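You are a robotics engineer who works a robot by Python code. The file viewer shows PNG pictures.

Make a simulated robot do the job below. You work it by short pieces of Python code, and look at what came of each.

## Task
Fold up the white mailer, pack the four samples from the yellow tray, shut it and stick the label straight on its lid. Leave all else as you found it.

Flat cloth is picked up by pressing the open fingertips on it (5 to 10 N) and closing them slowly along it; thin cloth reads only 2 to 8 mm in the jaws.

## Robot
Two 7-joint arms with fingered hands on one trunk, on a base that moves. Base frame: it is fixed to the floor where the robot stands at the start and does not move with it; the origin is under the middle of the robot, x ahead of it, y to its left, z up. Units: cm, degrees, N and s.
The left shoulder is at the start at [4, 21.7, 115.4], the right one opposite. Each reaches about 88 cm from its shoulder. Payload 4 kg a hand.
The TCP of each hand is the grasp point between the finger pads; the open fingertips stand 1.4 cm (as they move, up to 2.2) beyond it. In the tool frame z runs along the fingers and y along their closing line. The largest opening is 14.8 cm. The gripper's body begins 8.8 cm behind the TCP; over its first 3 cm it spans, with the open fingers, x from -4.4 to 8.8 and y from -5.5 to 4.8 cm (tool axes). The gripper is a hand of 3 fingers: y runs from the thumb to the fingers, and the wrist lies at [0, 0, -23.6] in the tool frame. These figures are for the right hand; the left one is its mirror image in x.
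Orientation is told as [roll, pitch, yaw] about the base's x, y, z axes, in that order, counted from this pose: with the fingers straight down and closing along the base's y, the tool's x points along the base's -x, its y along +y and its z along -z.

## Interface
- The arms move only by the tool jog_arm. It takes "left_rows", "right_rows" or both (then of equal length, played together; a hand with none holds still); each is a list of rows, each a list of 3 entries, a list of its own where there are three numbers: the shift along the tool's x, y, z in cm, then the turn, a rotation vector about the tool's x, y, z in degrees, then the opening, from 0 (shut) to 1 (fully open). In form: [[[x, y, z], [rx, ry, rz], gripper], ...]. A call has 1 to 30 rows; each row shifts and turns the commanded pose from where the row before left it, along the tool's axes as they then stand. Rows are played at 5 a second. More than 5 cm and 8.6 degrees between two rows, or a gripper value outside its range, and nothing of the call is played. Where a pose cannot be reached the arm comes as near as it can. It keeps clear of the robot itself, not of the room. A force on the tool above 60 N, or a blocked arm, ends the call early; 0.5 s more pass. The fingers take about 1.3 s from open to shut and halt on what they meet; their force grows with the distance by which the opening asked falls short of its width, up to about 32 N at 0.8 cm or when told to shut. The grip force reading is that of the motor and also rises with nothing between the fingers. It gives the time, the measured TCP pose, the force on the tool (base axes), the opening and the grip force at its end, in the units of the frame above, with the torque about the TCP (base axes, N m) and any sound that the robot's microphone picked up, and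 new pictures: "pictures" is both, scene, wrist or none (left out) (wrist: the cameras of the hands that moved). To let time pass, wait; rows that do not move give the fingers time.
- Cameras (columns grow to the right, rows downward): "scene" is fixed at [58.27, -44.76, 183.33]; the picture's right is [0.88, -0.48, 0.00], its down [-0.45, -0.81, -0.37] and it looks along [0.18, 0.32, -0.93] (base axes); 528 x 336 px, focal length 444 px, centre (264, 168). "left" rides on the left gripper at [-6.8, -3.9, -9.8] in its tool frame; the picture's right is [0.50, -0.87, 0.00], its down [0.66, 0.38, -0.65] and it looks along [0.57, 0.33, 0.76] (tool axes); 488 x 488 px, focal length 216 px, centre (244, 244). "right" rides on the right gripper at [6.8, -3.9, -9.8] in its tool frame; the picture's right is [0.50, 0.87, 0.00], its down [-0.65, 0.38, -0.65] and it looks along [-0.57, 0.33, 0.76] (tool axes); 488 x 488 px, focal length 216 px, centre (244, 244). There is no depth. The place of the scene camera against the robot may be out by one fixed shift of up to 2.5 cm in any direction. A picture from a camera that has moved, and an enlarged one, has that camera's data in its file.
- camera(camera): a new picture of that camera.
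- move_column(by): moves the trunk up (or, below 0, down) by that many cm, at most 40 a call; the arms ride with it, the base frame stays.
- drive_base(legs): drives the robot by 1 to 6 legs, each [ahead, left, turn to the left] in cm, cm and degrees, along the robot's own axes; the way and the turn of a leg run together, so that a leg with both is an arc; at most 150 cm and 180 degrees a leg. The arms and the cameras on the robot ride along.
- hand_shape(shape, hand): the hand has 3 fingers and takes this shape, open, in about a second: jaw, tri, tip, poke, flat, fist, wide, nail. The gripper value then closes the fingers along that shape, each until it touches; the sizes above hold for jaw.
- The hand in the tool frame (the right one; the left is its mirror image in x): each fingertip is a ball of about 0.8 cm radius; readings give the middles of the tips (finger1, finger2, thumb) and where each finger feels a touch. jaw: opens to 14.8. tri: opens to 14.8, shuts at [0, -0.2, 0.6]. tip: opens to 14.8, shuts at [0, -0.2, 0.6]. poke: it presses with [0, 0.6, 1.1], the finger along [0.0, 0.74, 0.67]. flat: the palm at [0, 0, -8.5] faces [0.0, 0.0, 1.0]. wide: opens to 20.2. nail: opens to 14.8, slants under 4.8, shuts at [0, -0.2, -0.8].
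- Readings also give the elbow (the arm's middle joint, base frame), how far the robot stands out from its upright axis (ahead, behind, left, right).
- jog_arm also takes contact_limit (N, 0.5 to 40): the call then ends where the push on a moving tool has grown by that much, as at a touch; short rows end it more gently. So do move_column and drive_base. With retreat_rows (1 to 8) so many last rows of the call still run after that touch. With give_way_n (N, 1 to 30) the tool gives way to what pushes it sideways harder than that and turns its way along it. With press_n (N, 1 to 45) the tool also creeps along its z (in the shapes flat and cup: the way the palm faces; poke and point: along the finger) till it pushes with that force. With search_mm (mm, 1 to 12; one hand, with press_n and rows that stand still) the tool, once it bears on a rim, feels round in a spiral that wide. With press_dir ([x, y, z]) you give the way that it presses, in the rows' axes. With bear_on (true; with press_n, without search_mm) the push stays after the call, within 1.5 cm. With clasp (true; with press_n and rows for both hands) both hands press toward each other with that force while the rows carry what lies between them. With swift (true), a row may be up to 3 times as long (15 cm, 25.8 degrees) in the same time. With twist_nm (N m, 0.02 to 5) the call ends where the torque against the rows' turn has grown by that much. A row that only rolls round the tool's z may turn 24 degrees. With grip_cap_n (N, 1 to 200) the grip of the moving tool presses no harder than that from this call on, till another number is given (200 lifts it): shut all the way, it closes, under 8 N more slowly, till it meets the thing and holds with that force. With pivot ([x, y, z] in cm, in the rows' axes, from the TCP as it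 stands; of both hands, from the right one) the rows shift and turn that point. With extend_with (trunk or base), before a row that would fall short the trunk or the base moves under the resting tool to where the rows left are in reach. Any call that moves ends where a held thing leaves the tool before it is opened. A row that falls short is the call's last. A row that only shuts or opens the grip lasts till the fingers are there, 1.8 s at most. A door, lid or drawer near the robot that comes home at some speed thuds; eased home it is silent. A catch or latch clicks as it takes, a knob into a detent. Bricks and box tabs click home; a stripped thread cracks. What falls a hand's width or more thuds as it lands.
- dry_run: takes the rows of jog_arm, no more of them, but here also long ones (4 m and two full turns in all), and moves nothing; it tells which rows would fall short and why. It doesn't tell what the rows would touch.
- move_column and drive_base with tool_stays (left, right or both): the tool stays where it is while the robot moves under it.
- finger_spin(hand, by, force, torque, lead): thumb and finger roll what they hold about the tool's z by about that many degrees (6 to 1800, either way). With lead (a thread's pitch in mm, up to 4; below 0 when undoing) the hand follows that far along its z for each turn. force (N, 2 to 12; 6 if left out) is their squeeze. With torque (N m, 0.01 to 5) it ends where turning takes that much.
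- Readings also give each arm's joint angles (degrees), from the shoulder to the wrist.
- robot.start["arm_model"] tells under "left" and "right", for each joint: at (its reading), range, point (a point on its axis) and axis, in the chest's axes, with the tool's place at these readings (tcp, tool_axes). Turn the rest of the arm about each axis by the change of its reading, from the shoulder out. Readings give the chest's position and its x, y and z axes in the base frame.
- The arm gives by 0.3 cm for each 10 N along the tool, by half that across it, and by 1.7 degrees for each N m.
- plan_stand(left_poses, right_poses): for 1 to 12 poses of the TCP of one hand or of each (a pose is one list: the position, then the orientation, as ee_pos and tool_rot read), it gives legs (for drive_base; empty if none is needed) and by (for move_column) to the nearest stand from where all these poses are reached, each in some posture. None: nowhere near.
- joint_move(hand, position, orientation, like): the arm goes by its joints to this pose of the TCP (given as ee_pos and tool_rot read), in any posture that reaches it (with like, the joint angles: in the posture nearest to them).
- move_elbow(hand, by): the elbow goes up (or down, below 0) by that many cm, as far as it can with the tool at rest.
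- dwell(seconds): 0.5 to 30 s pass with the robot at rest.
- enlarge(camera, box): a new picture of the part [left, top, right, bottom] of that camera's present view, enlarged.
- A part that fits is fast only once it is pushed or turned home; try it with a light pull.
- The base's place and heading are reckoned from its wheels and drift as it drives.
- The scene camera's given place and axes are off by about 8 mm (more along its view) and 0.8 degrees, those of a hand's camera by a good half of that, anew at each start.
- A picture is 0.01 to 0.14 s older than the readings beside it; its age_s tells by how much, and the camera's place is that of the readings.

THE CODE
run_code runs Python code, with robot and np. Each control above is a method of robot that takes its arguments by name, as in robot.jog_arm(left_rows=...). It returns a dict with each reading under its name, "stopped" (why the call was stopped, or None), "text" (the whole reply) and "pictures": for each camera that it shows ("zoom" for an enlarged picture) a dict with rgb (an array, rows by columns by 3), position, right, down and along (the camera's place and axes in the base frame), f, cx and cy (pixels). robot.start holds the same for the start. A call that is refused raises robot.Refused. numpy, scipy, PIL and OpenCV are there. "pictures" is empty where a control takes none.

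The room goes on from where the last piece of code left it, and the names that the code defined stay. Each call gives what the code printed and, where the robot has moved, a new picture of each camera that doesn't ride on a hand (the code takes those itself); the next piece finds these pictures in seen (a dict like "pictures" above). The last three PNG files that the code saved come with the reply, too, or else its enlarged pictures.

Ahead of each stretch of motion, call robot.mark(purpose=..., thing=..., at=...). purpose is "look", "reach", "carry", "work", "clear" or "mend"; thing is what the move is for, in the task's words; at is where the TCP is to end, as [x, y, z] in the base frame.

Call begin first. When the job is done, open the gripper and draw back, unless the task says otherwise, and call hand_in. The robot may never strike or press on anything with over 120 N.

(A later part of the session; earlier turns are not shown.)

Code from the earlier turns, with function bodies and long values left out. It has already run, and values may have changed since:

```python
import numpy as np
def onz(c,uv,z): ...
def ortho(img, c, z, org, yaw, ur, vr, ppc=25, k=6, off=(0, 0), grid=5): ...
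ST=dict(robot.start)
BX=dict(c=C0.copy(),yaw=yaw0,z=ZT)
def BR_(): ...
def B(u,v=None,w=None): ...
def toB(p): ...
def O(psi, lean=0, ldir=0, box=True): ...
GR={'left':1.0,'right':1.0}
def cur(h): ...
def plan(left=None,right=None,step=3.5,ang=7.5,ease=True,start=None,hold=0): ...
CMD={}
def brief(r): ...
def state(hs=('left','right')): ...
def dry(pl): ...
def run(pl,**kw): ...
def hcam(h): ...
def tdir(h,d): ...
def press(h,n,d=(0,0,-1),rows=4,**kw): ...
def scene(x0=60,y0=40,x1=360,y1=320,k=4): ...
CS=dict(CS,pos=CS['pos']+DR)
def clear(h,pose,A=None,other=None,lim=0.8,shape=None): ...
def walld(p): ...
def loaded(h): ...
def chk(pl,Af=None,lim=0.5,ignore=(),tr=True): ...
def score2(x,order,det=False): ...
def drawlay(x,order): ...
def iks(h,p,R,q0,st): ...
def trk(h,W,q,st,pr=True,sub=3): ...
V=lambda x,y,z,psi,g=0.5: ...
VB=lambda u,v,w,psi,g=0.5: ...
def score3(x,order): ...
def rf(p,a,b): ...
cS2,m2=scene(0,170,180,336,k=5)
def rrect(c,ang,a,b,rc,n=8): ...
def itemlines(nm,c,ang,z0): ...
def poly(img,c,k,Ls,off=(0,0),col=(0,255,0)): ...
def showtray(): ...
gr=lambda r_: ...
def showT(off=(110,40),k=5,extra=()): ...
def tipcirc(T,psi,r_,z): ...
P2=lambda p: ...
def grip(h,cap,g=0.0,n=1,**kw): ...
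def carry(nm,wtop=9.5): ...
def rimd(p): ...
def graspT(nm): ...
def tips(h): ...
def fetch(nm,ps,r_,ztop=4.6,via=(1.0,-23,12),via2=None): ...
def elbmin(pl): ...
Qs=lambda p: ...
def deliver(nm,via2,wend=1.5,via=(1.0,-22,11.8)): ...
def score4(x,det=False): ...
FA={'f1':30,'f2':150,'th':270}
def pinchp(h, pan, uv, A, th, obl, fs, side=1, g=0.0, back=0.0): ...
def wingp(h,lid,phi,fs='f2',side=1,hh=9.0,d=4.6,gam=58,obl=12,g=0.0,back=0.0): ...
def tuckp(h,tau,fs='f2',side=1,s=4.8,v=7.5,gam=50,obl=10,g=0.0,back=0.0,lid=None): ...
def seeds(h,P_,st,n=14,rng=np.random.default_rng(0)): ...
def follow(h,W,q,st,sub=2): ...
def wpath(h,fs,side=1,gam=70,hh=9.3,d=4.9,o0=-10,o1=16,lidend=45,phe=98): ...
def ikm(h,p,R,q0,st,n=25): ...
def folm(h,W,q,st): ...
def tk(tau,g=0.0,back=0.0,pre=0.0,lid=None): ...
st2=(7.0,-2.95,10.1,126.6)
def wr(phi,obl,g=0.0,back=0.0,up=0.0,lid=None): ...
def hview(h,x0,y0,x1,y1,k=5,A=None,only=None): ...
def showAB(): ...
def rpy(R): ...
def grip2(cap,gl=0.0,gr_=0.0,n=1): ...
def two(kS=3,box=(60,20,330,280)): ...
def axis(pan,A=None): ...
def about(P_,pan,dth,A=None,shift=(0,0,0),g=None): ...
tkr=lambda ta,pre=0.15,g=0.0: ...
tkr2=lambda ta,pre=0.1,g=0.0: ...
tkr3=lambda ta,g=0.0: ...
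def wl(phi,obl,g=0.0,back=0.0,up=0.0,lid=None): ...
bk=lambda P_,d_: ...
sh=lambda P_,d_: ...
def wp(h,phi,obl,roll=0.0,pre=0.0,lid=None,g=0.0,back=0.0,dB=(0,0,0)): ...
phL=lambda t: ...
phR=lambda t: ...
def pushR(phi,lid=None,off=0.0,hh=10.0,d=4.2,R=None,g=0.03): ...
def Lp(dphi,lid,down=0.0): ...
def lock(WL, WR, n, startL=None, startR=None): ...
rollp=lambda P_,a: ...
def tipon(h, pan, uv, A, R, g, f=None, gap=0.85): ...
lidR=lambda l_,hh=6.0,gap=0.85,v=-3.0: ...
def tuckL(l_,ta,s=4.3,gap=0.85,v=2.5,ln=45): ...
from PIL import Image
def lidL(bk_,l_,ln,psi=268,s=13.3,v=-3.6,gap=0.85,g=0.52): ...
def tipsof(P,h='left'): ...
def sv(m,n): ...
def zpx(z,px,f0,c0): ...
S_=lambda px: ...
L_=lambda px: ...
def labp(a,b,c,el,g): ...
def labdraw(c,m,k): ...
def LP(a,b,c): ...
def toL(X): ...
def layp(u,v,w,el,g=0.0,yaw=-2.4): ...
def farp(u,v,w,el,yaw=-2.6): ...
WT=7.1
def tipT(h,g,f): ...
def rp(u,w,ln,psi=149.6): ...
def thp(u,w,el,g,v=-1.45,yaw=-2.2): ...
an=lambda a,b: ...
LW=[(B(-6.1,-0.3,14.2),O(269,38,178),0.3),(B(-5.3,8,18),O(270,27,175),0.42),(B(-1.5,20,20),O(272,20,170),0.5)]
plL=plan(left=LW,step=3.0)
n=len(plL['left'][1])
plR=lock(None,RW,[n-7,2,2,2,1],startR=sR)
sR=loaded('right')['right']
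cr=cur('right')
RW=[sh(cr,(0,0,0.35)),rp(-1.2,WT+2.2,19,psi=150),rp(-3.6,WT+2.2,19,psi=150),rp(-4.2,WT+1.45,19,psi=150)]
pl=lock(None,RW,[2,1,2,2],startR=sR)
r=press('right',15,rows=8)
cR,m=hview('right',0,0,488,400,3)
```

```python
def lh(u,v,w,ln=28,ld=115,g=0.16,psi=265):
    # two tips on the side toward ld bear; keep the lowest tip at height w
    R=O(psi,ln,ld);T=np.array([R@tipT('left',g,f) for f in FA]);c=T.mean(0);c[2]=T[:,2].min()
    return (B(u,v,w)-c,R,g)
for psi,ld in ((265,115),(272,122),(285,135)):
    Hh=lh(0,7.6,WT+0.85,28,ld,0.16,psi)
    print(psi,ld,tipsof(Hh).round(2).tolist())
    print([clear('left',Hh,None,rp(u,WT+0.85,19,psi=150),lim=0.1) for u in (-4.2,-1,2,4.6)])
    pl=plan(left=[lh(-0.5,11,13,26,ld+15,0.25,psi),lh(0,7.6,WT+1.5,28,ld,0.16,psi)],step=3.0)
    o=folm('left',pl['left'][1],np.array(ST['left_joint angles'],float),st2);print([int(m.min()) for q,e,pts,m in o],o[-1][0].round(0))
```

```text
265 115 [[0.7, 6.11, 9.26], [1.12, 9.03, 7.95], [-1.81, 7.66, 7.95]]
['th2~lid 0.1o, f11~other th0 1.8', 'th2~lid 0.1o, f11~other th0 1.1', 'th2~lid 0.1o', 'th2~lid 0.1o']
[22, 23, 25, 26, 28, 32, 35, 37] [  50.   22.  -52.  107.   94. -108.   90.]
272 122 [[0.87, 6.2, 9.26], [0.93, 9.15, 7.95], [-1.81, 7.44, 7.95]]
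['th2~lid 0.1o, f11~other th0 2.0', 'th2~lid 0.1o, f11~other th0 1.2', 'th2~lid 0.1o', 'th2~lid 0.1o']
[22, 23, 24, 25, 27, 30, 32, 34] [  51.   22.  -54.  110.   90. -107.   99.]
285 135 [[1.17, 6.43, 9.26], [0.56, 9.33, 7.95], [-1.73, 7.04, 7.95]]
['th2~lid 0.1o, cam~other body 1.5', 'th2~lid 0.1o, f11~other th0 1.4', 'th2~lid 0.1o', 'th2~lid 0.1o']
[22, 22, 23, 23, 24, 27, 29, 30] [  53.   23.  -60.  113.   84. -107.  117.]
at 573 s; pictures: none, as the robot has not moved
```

```python
Hh=lh(-0.5,8.2,WT+1.5,30,115,0.16,265)
pl=plan(left=[lh(-0.8,11.5,13,27,130,0.25,266),Hh],step=3.0)
chk(pl,None,0.4,tr=False)
assert dry(pl)
robot.mark(purpose='reach',thing='lid of the white mailer, to steady it',at=Hh[0].round(1).tolist())
r=run(pl)
r=press('left',12,rows=5,bear_on=True)
state()
cR0,m0=hview('right',60,0,428,300,3);sv(m0,'r0.png')
robot.mark(purpose='work',thing='smooth the label onto the lid',at=rp(4.6,WT+0.9,19,psi=150)[0].round(1).tolist())
d=np.array(tdir('right',BR_()@np.array([1.0,0,0])));up=np.array(tdir('right',(0,0,1)))
rows=[[(up*0.25).tolist(),[0,0,0],GR['right']],[[0,0,0],[0,0,0],GR['right']]]+[[(d*0.3).tolist(),[0,0,0],GR['right']]]*4
r=robot.jog_arm(right_rows=rows,press_n=4.5,press_dir=tdir('right',(0,0,-1)));brief(r);CMD.pop('right',None)
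state()
cR,m=hview('right',60,0,428,300,3);sv(m,'r.png')
```

```text
5 L [-0.7  9.  10.6] f11~other th0 2.4
6 L [-0.6  8.5  9.6] f11~other th0 1.9
{'left': array([  74,   35,  -65,  122,  113, -128,  122])}
rows 7 | every row is in reach
t 575.6 stopped None ['right_touch: [[2.36, 0.74, 1.5], -, [0.5, -2.93, 1.43]]', "left joints allow a turn about the tool's z of: [260.0, -80.0]"]
   left err [ 0.01 -0.09  0.13] 0.3
t 577.6 stopped None ['left_mean force: [-2.49, 0.34, 9.05]', 'left_touch: [-, [1.69, 0.55, 1.38], [0.5, -1.97, 1.28]]', 'right_mean force: [-0.02, -0.44, 16.18]', 'right_touch: [[2.56, 1.01, 1.54], -, [0.43, -2.91, 1.35]]', "left joints allow a turn about the tool's z of: [250.0, -80.0]"]
left tcpB [-0.59  8.15  8.83] rot [16.0, -26.1, -93.4] F [-3.6  0.9 14.1] gap 2.4 gf 0.1 
   tipsB [[0.3, 6.34, 9.3], [0.66, 9.3, 7.89], [-2.31, 8.0, 7.92]] tool [[-1.7, 1.02, 0.61], [1.6, 0.95, 0.54], [0.03, -1.89, 0.49]] 
   q [46.3, 22.5, -49.2, 108.5, 91.9, -105.9, 86.8] elbow [30.56, 35.23, 104.47]
right tcpB [-5.26 -1.89  8.68] rot [9.6, -16.3, 153.8] F [ 0.4 -0.9 15.7] gap 3.97 gf 0.0 
   tipsB [[-4.25, -4.36, 7.74], [-8.0, -1.82, 8.98], [-4.12, 0.46, 7.67]] tool [[2.33, 1.51, 0.56], [-2.36, 1.29, 0.6], [0.04, -2.73, 0.59]] 
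   q [85.9, 24.0, -101.0, 93.0, -107.0, 99.8, -19.1] elbow [50.6, -29.33, 123.65]
t 579.5 stopped None ['left_touch: [-, [1.84, 0.37, 1.57], [0.57, -2.1, 1.5]]', 'right_touch: [-, -, [0.53, -3.05, 1.52]]', "right joints allow a turn about the tool's z of: [220.0, -150.0]"]
left tcpB [-0.65  8.24  8.75] rot [16.1, -26.0, -93.6] F [-2.8  0.6 12.2] gap 2.31 gf 0.1 
   tipsB [[0.23, 6.42, 9.22], [0.53, 9.51, 7.73], [-2.44, 7.98, 7.67]] tool [[-1.7, 1.02, 0.61], [1.74, 0.85, 0.54], [0.0, -1.99, 0.67]] 
   q [46.4, 22.5, -49.3, 108.9, 91.8, -106.0, 87.1] elbow [30.56, 35.23, 104.47]
right tcpB [-4.22 -1.86  8.84] rot [10.0, -16.4, 153.9] F [-1.5  0.7  3.2] gap 3.85 gf 0.1 
   tipsB [[-3.03, -4.27, 7.83], [-6.96, -1.8, 9.15], [-3.11, 0.56, 7.76]] tool [[2.46, 1.36, 0.57], [-2.36, 1.29, 0.6], [0.01, -2.8, 0.64]] 
   q [86.5, 23.2, -101.5, 90.2, -106.3, 100.6, -21.7] elbow [50.56, -29.45, 124.11]
at 580 s; pictures: scene, r0.png, r.png
```

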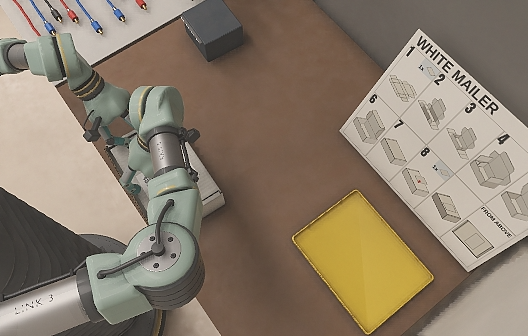

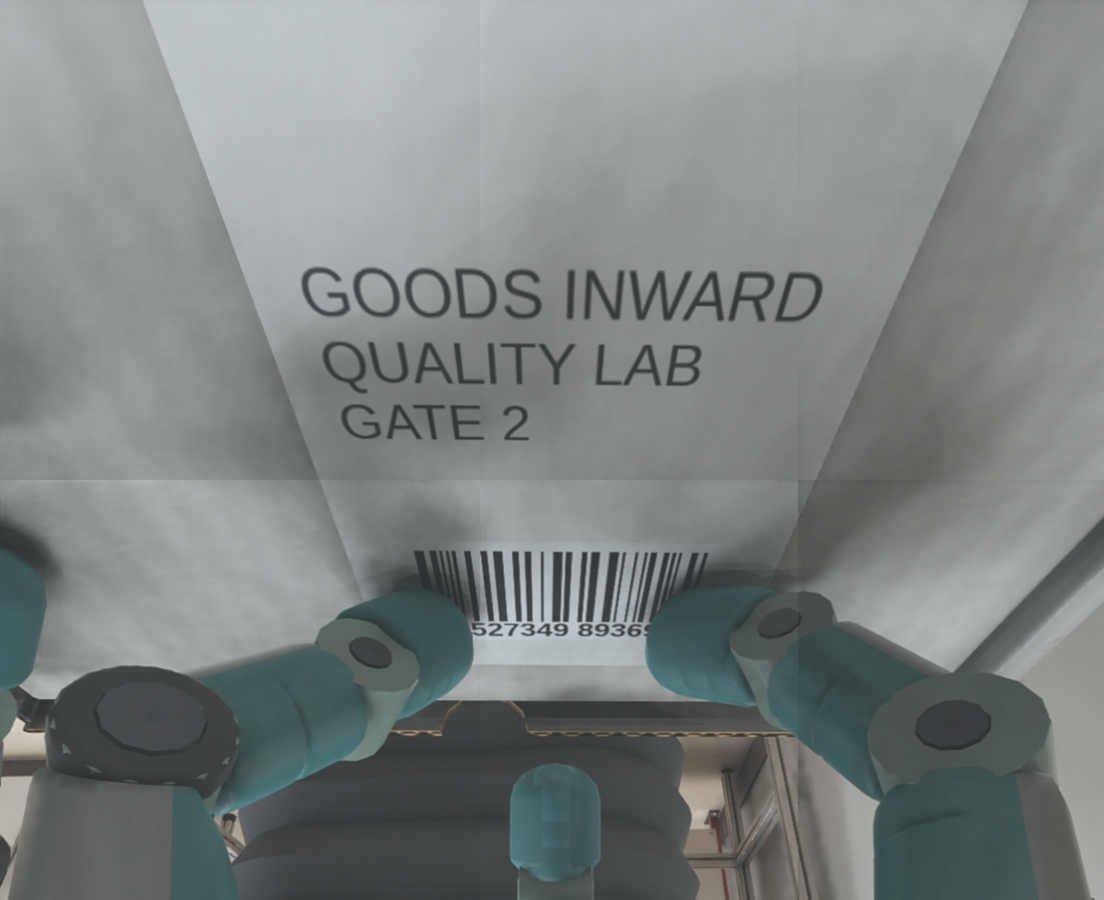

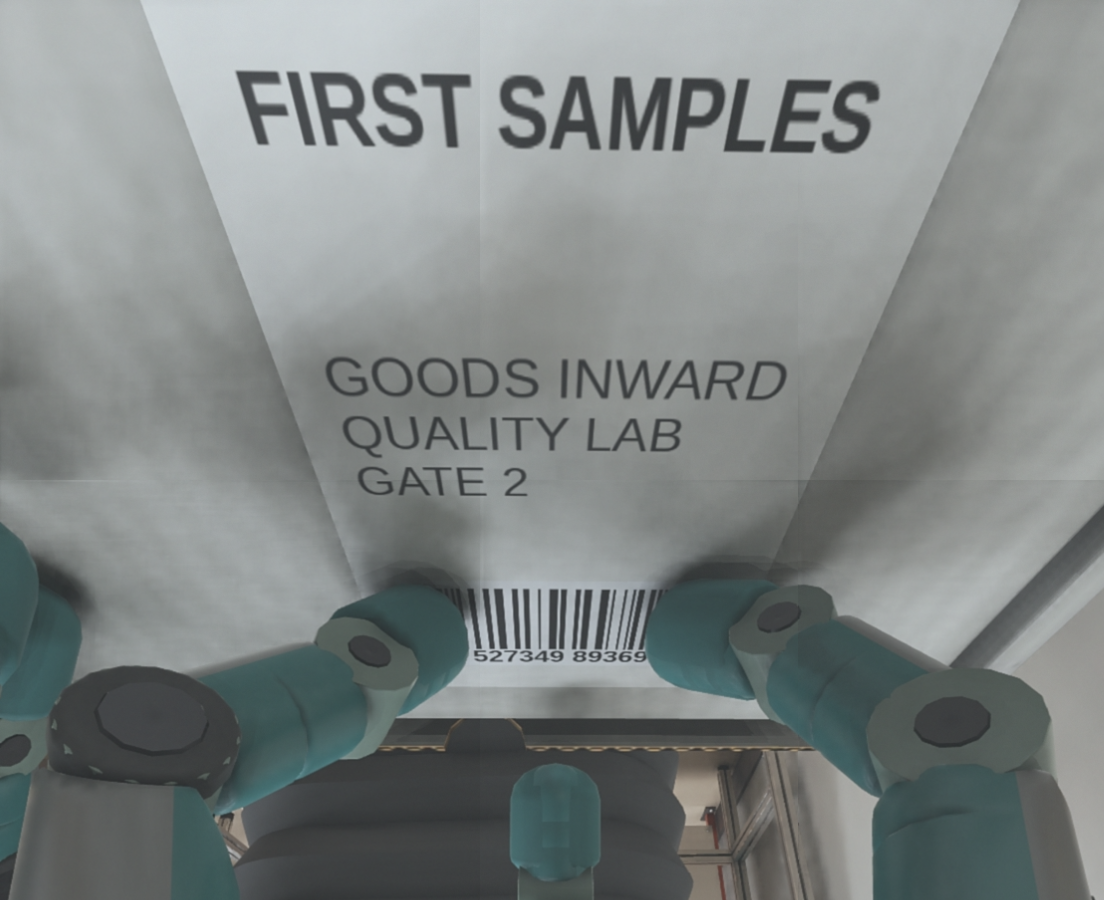

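```python
for nm,c,a,b in (('before',cR0,(560,665),(560,701)),('after',cR,(560,687),(560,719))):
    print(nm,(toB(onz(c,np.array(a)/3,BX['z']+7.0))-toB(onz(c,np.array(b)/3,BX['z']+7.0))).round(2))
d=np.array(tdir('right',BR_()@np.array([1.0,0,0])))
rows=[[(d*s).tolist(),[0,0,0],GR['right']] for s in (0.2,0.5,0.8,0.9,0.9,0.9,0.9,0.9,0.8,0.6,0.3)]
r=robot.jog_arm(right_rows=rows,press_n=8,press_dir=tdir('right',(0,0,-1)));brief(r);CMD.pop('right',None)
state()
cR,m=hview('right',40,60,448,400,3);sv(m,'r.png')
```

```text
before [1.42 0.02 0.  ]
after [1.42 0.03 0.  ]
t 582.4 stopped None ['left_touch: [-, [1.86, 0.53, 1.56], [0.51, -2.12, 1.44]]', 'right_touch: [[2.5, 0.79, 1.52], -, [0.51, -2.79, 1.43]]', "right joints allow a turn about the tool's z of: [220.0, -130.0]"]
left tcpB [-0.55  8.22  8.83] rot [16.5, -25.9, -93.5] F [-0.4  1.6 11.5] gap 2.27 gf 0.1 
   tipsB [[0.34, 6.4, 9.31], [0.74, 9.4, 7.82], [-2.33, 7.96, 7.74]] tool [[-1.7, 1.02, 0.61], [1.67, 0.96, 0.61], [0.0, -1.99, 0.67]] 
   q [46.4, 22.5, -49.3, 108.9, 91.4, -106.0, 87.1] elbow [30.56, 35.23, 104.47]
right tcpB [ 3.4  -1.8   8.96] rot [10.0, -16.6, 153.9] F [-4.6 -1.7  9.9] gap 3.75 gf 0.1 
   tipsB [[4.46, -4.08, 7.92], [0.66, -1.75, 9.28], [4.46, 0.47, 8.01]] tool [[2.3, 1.3, 0.63], [-2.36, 1.29, 0.6], [0.01, -2.63, 0.54]] 
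   q [87.9, 15.9, -104.7, 66.5, -103.1, 104.8, -40.6] elbow [51.11, -24.56, 124.64]
at 582 s; pictures: scene, r.png
```

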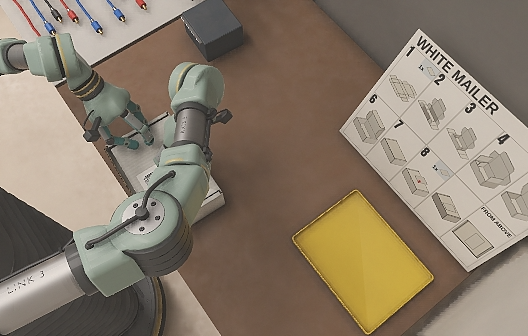

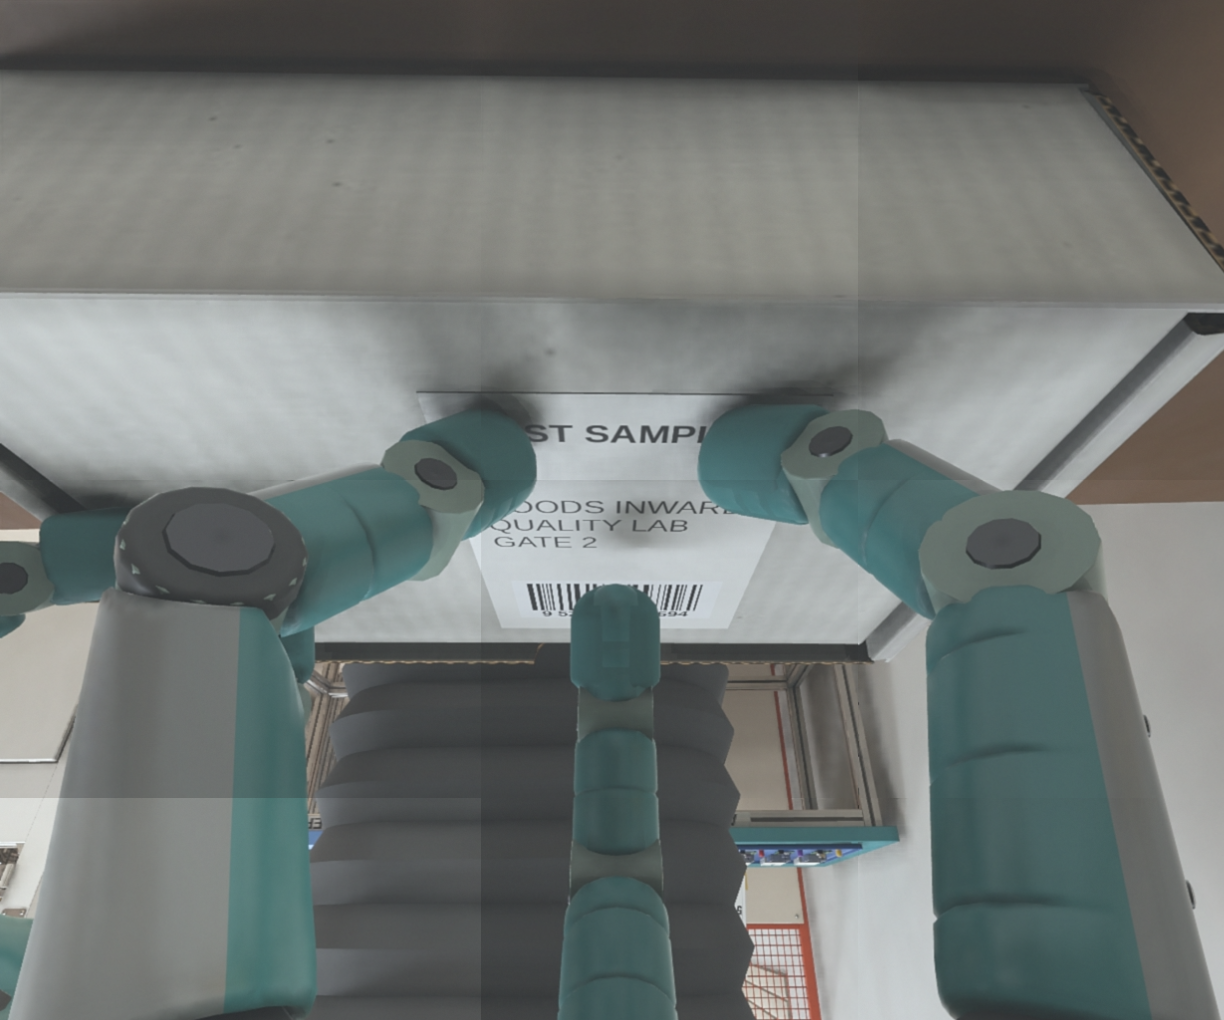

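```python
sR=loaded('right')['right'];sL=loaded('left')['left'];cr=cur('right');cl=cur('left')
RW=[sh(cr,(0,0,1.5)),(B(4,-5,15),O(148,15,355),0.45),(B(5,-20,22),O(140,10,335),0.9)]
LW=[sh(cl,(0,0,1.5)),(B(-0.6,11.5,14.5),O(266,27,125),0.4),(B(-1,22,22),O(270,20,160),0.9)]
pl=plan(left=LW,right=RW,step=3.0,start={'left':sL,'right':sR})
chk(pl,None,0.0,tr=False)
for h in pl:
    o=folm(h,pl[h][1],np.array(ST[h+'_joint angles'],float),st2);print(h,[int(m.min()) for q,e,pts,m in o],max(e for q,e,pts,m in o).round(2),o[-1][0].round(0),'wall',round(walld(o[-1][2][3])))
print([toB(P[0]).round(1).tolist() for P in pl['right'][1][:3]],[toB(P[0]).round(1).tolist() for P in pl['left'][1][:3]])
assert dry(pl)
robot.mark(purpose='clear',thing='white mailer',at=RW[-1][0].round(1).tolist())
r=run(pl)
state()
cS,m=scene(90,95,240,250,6);sv(m,'s.png')
o=ortho(m,CS,BX['z']+7.08,BX['c'],BX['yaw'],(-11,10),(-14,14),ppc=36,k=6,off=(90,95),grid=2);sv(o,'o.png')
cR,m=hcam('right');cL,m2=hcam('left');sv(np.array(Image.fromarray(np.hstack([m2,m])).resize((1952,976))),'h.png')
```

```text
{'left': array([  46,   22,  -49,  109,   91, -106,   87]), 'right': array([  88,   16, -105,   66, -103,  105,  -41])}
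left [34, 33, 31, 29, 27, 26, 25, 25, 24, 24] 0.0 [  75.   39.  -61.  119.  116. -123.  111.] wall 107
right [39, 40, 44, 44, 44, 44, 44, 43, 43, 43] 0.0 [ 103.   44. -104.   84. -106.  110.  -42.] wall 20
[[3.4, -1.8, 9.8], [3.5, -2.2, 11.9], [3.9, -4.2, 14.3]] [[-0.5, 8.1, 9.4], [-0.6, 8.5, 11.2], [-0.6, 10.0, 13.1]]
rows 10 | every row is in reach
t 585.8 stopped None ["left joints allow a turn about the tool's z of: [300.0, -70.0]", "right joints allow a turn about the tool's z of: [240.0, -130.0]"]
   left err [ 0.06  0.06 -0.37] 0.5
   right err [ 0.04 -0.08  0.02] 0.2
left tcpB [-0.94 22.06 21.63] rot [18.5, -6.5, -86.1] F [ 0.6 -0.2 -0.5] gap 13.35 gf 0.1 
   tipsB [[2.75, 15.54, 23.02], [2.98, 28.37, 21.47], [-7.72, 21.84, 18.75]] tool [[-6.55, 3.84, 0.6], [6.37, 3.76, 0.66], [-0.05, -7.35, 0.6]] 
   q [74.4, 39.1, -60.9, 120.3, 116.2, -124.3, 111.9] elbow [31.9, 44.76, 120.26]
right tcpB [  5.04 -20.08  22.02] rot [2.8, -9.5, 144.9] F [0.1 0.7 0.4] gap 13.26 gf 0.0 
   tipsB [[7.46, -27.0, 20.48], [-2.26, -18.74, 22.57], [9.73, -14.22, 21.09]] tool [[6.49, 3.69, 0.65], [-6.44, 3.68, 0.7], [-0.06, -7.54, 0.58]] 
   q [105.0, 44.0, -105.4, 85.2, -104.9, 109.0, -41.1] elbow [45.71, -41.59, 133.21]
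Traceback (most recent call last):
  File "code318", line 14, in <module>
    o=ortho(m,CS,BX['z']+7.08,BX['c'],BX['yaw'],(-11,10),(-14,14),ppc=36,k=6,off=(90,95),grid=2);sv(o,'o.png')
  File "code6", line 12, in ortho
    XY=np.stack([U,V],-1)@R2(yaw).T+org
                          ~~^^^^^
TypeError: 'tuple' object is not callable
at 586 s; pictures: scene, s.png
```

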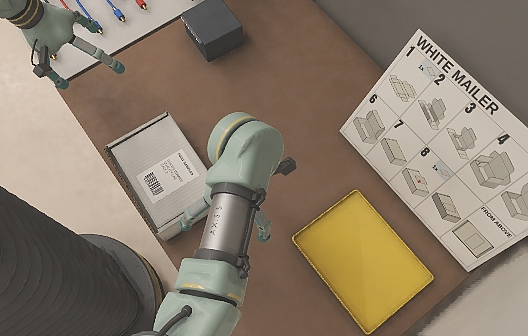

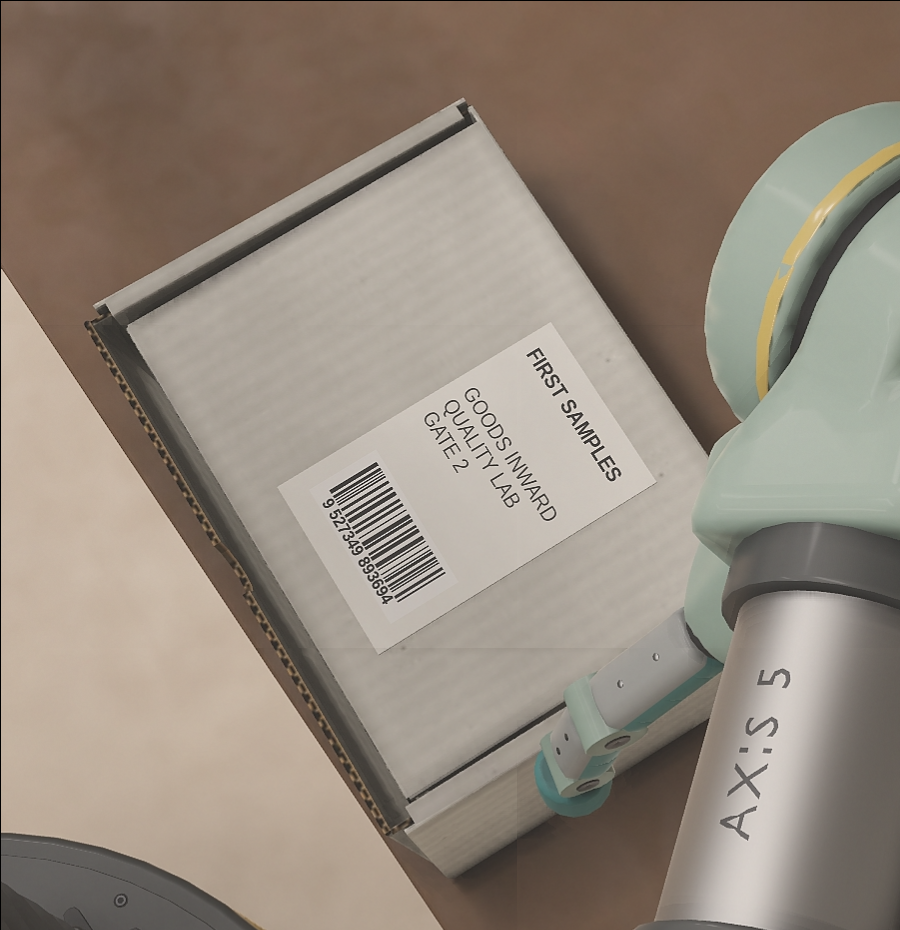

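```python
R2=lambda a:np.array([[np.cos(np.radians(a)),-np.sin(np.radians(a))],[np.sin(np.radians(a)),np.cos(np.radians(a))]])
zl=BX['z']+7.08
Q={n:toB(onz(cS,np.array(px)/6,zl)) for n,px in [('NL',(277,486)),('NR',(380,654)),('FR',(656,482)),('FL',(550,322)),('lidFL',(127,328)),('lidFR',(409,798)),('lidBL',(473,119)),('wFL',(94,305)),('wBL',(463,98))]}
for n in Q:print(n,Q[n].round(2))
az=lambda a,b:np.degrees(np.arctan2(*(Q[b]-Q[a])[1::-1])).round(2)
print('label sides',az('NL','FL'),az('NR','FR'),'wall',az('wFL','wBL'),'| label ends',az('NR','NL'),az('FR','FL'),'lid front',az('lidFR','lidFL'))
print('centre',np.mean([Q[k] for k in('NL','NR','FR','FL')],0).round(2))
o=ortho(m,CS,zl,BX['c'],BX['yaw'],(-11,10),(-14,14),ppc=36,k=6,off=(90,95),grid=2);sv(o,'o.png')
cR,mr=hcam('right');cL,ml=hcam('left');sv(np.array(Image.fromarray(np.hstack([ml,mr])).resize((1952,976))),'h.png')
a=np.asarray(robot.start['pictures']['scene']['rgb']).astype(np.uint8);b=np.asarray(robot.camera(camera='scene')['pictures']['scene']['rgb']).astype(np.uint8)
sv(np.array(Image.fromarray(np.vstack([a,b])).resize((1056,1344),Image.BICUBIC)),'cmp.png')
```

```text
NL [-5.55  1.8   7.08]
NR [-5.53 -5.77  7.08]
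FR [ 5.72 -5.66  7.08]
FL [5.74 1.89 7.08]
lidFL [-7.17 10.36  7.08]
lidFR [ -7.19 -10.83   7.08]
lidBL [ 7.57 10.81  7.08]
wFL [-7.75 11.87  7.08]
wBL [ 7.7  11.81  7.08]
label sides 0.5 0.57 wall -0.22 | label ends 90.12 89.82 lid front 89.94
centre [ 0.09 -1.93  7.08]
at 586 s; pictures: o.png, h.png, cmp.png
```

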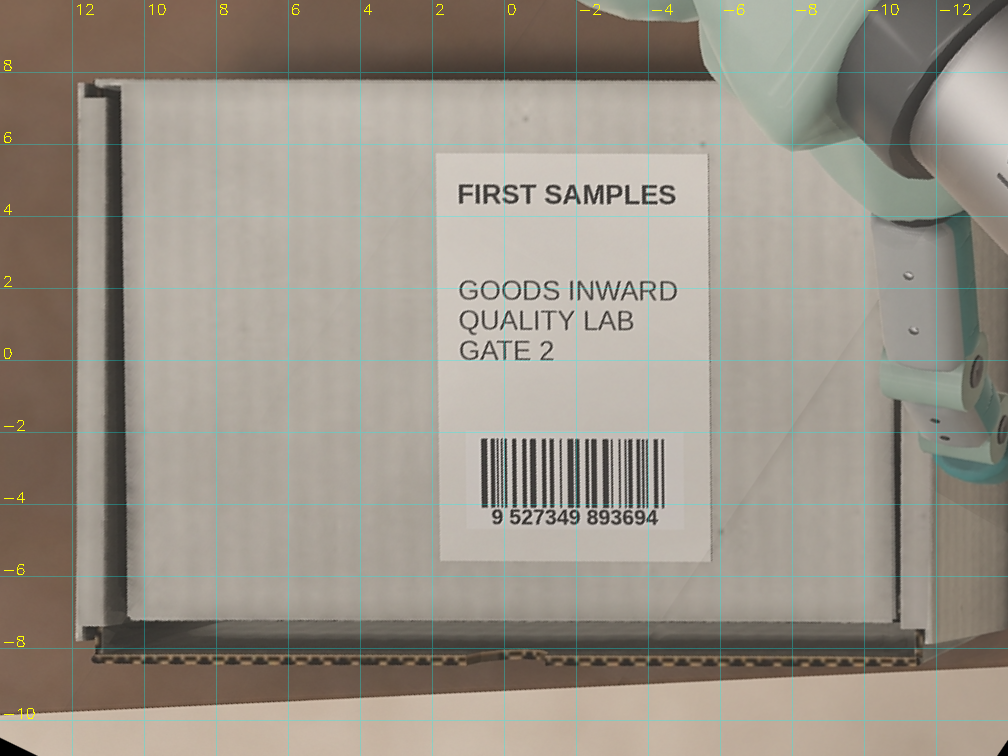

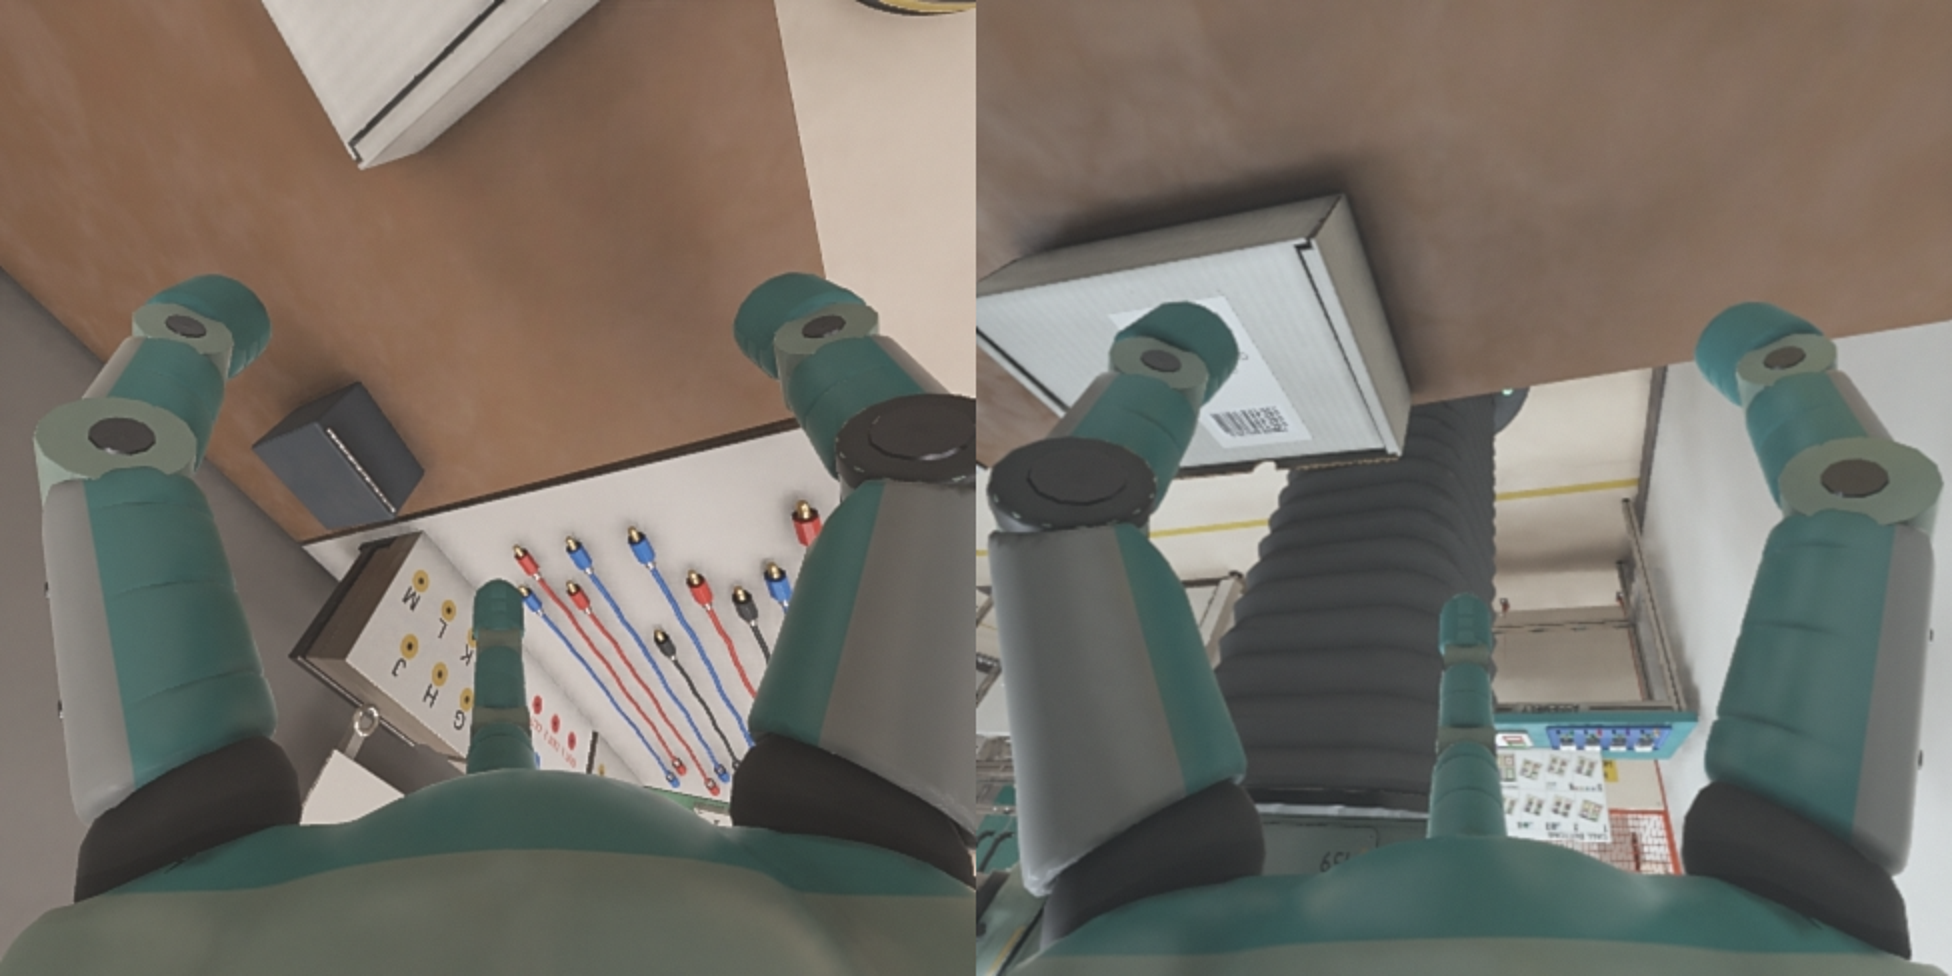

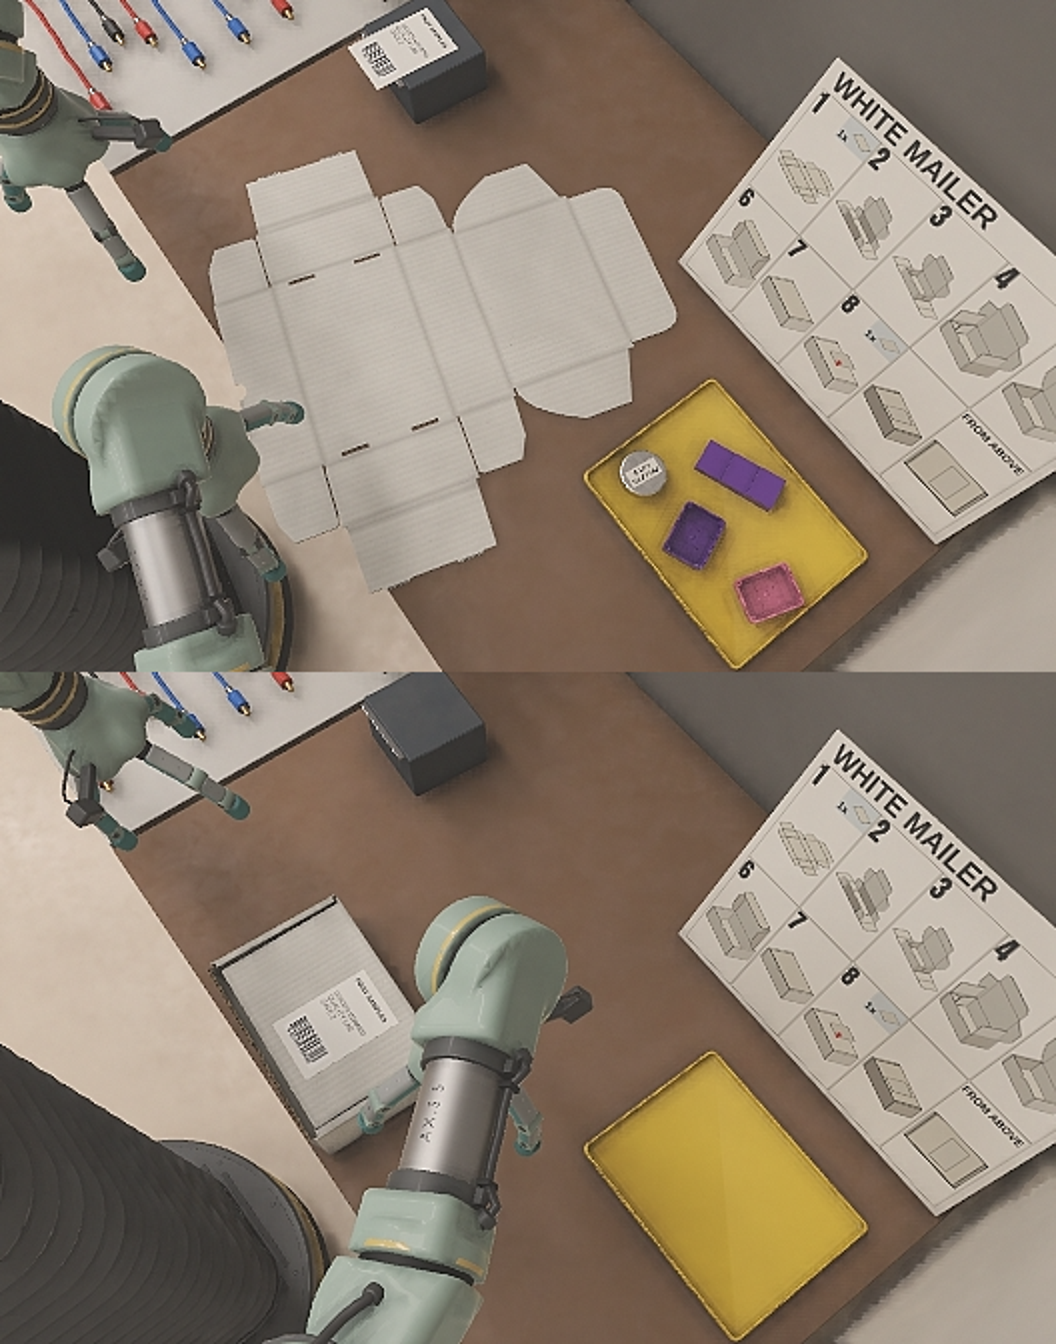

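Request:
hand_in()

```text
Handed in.
```

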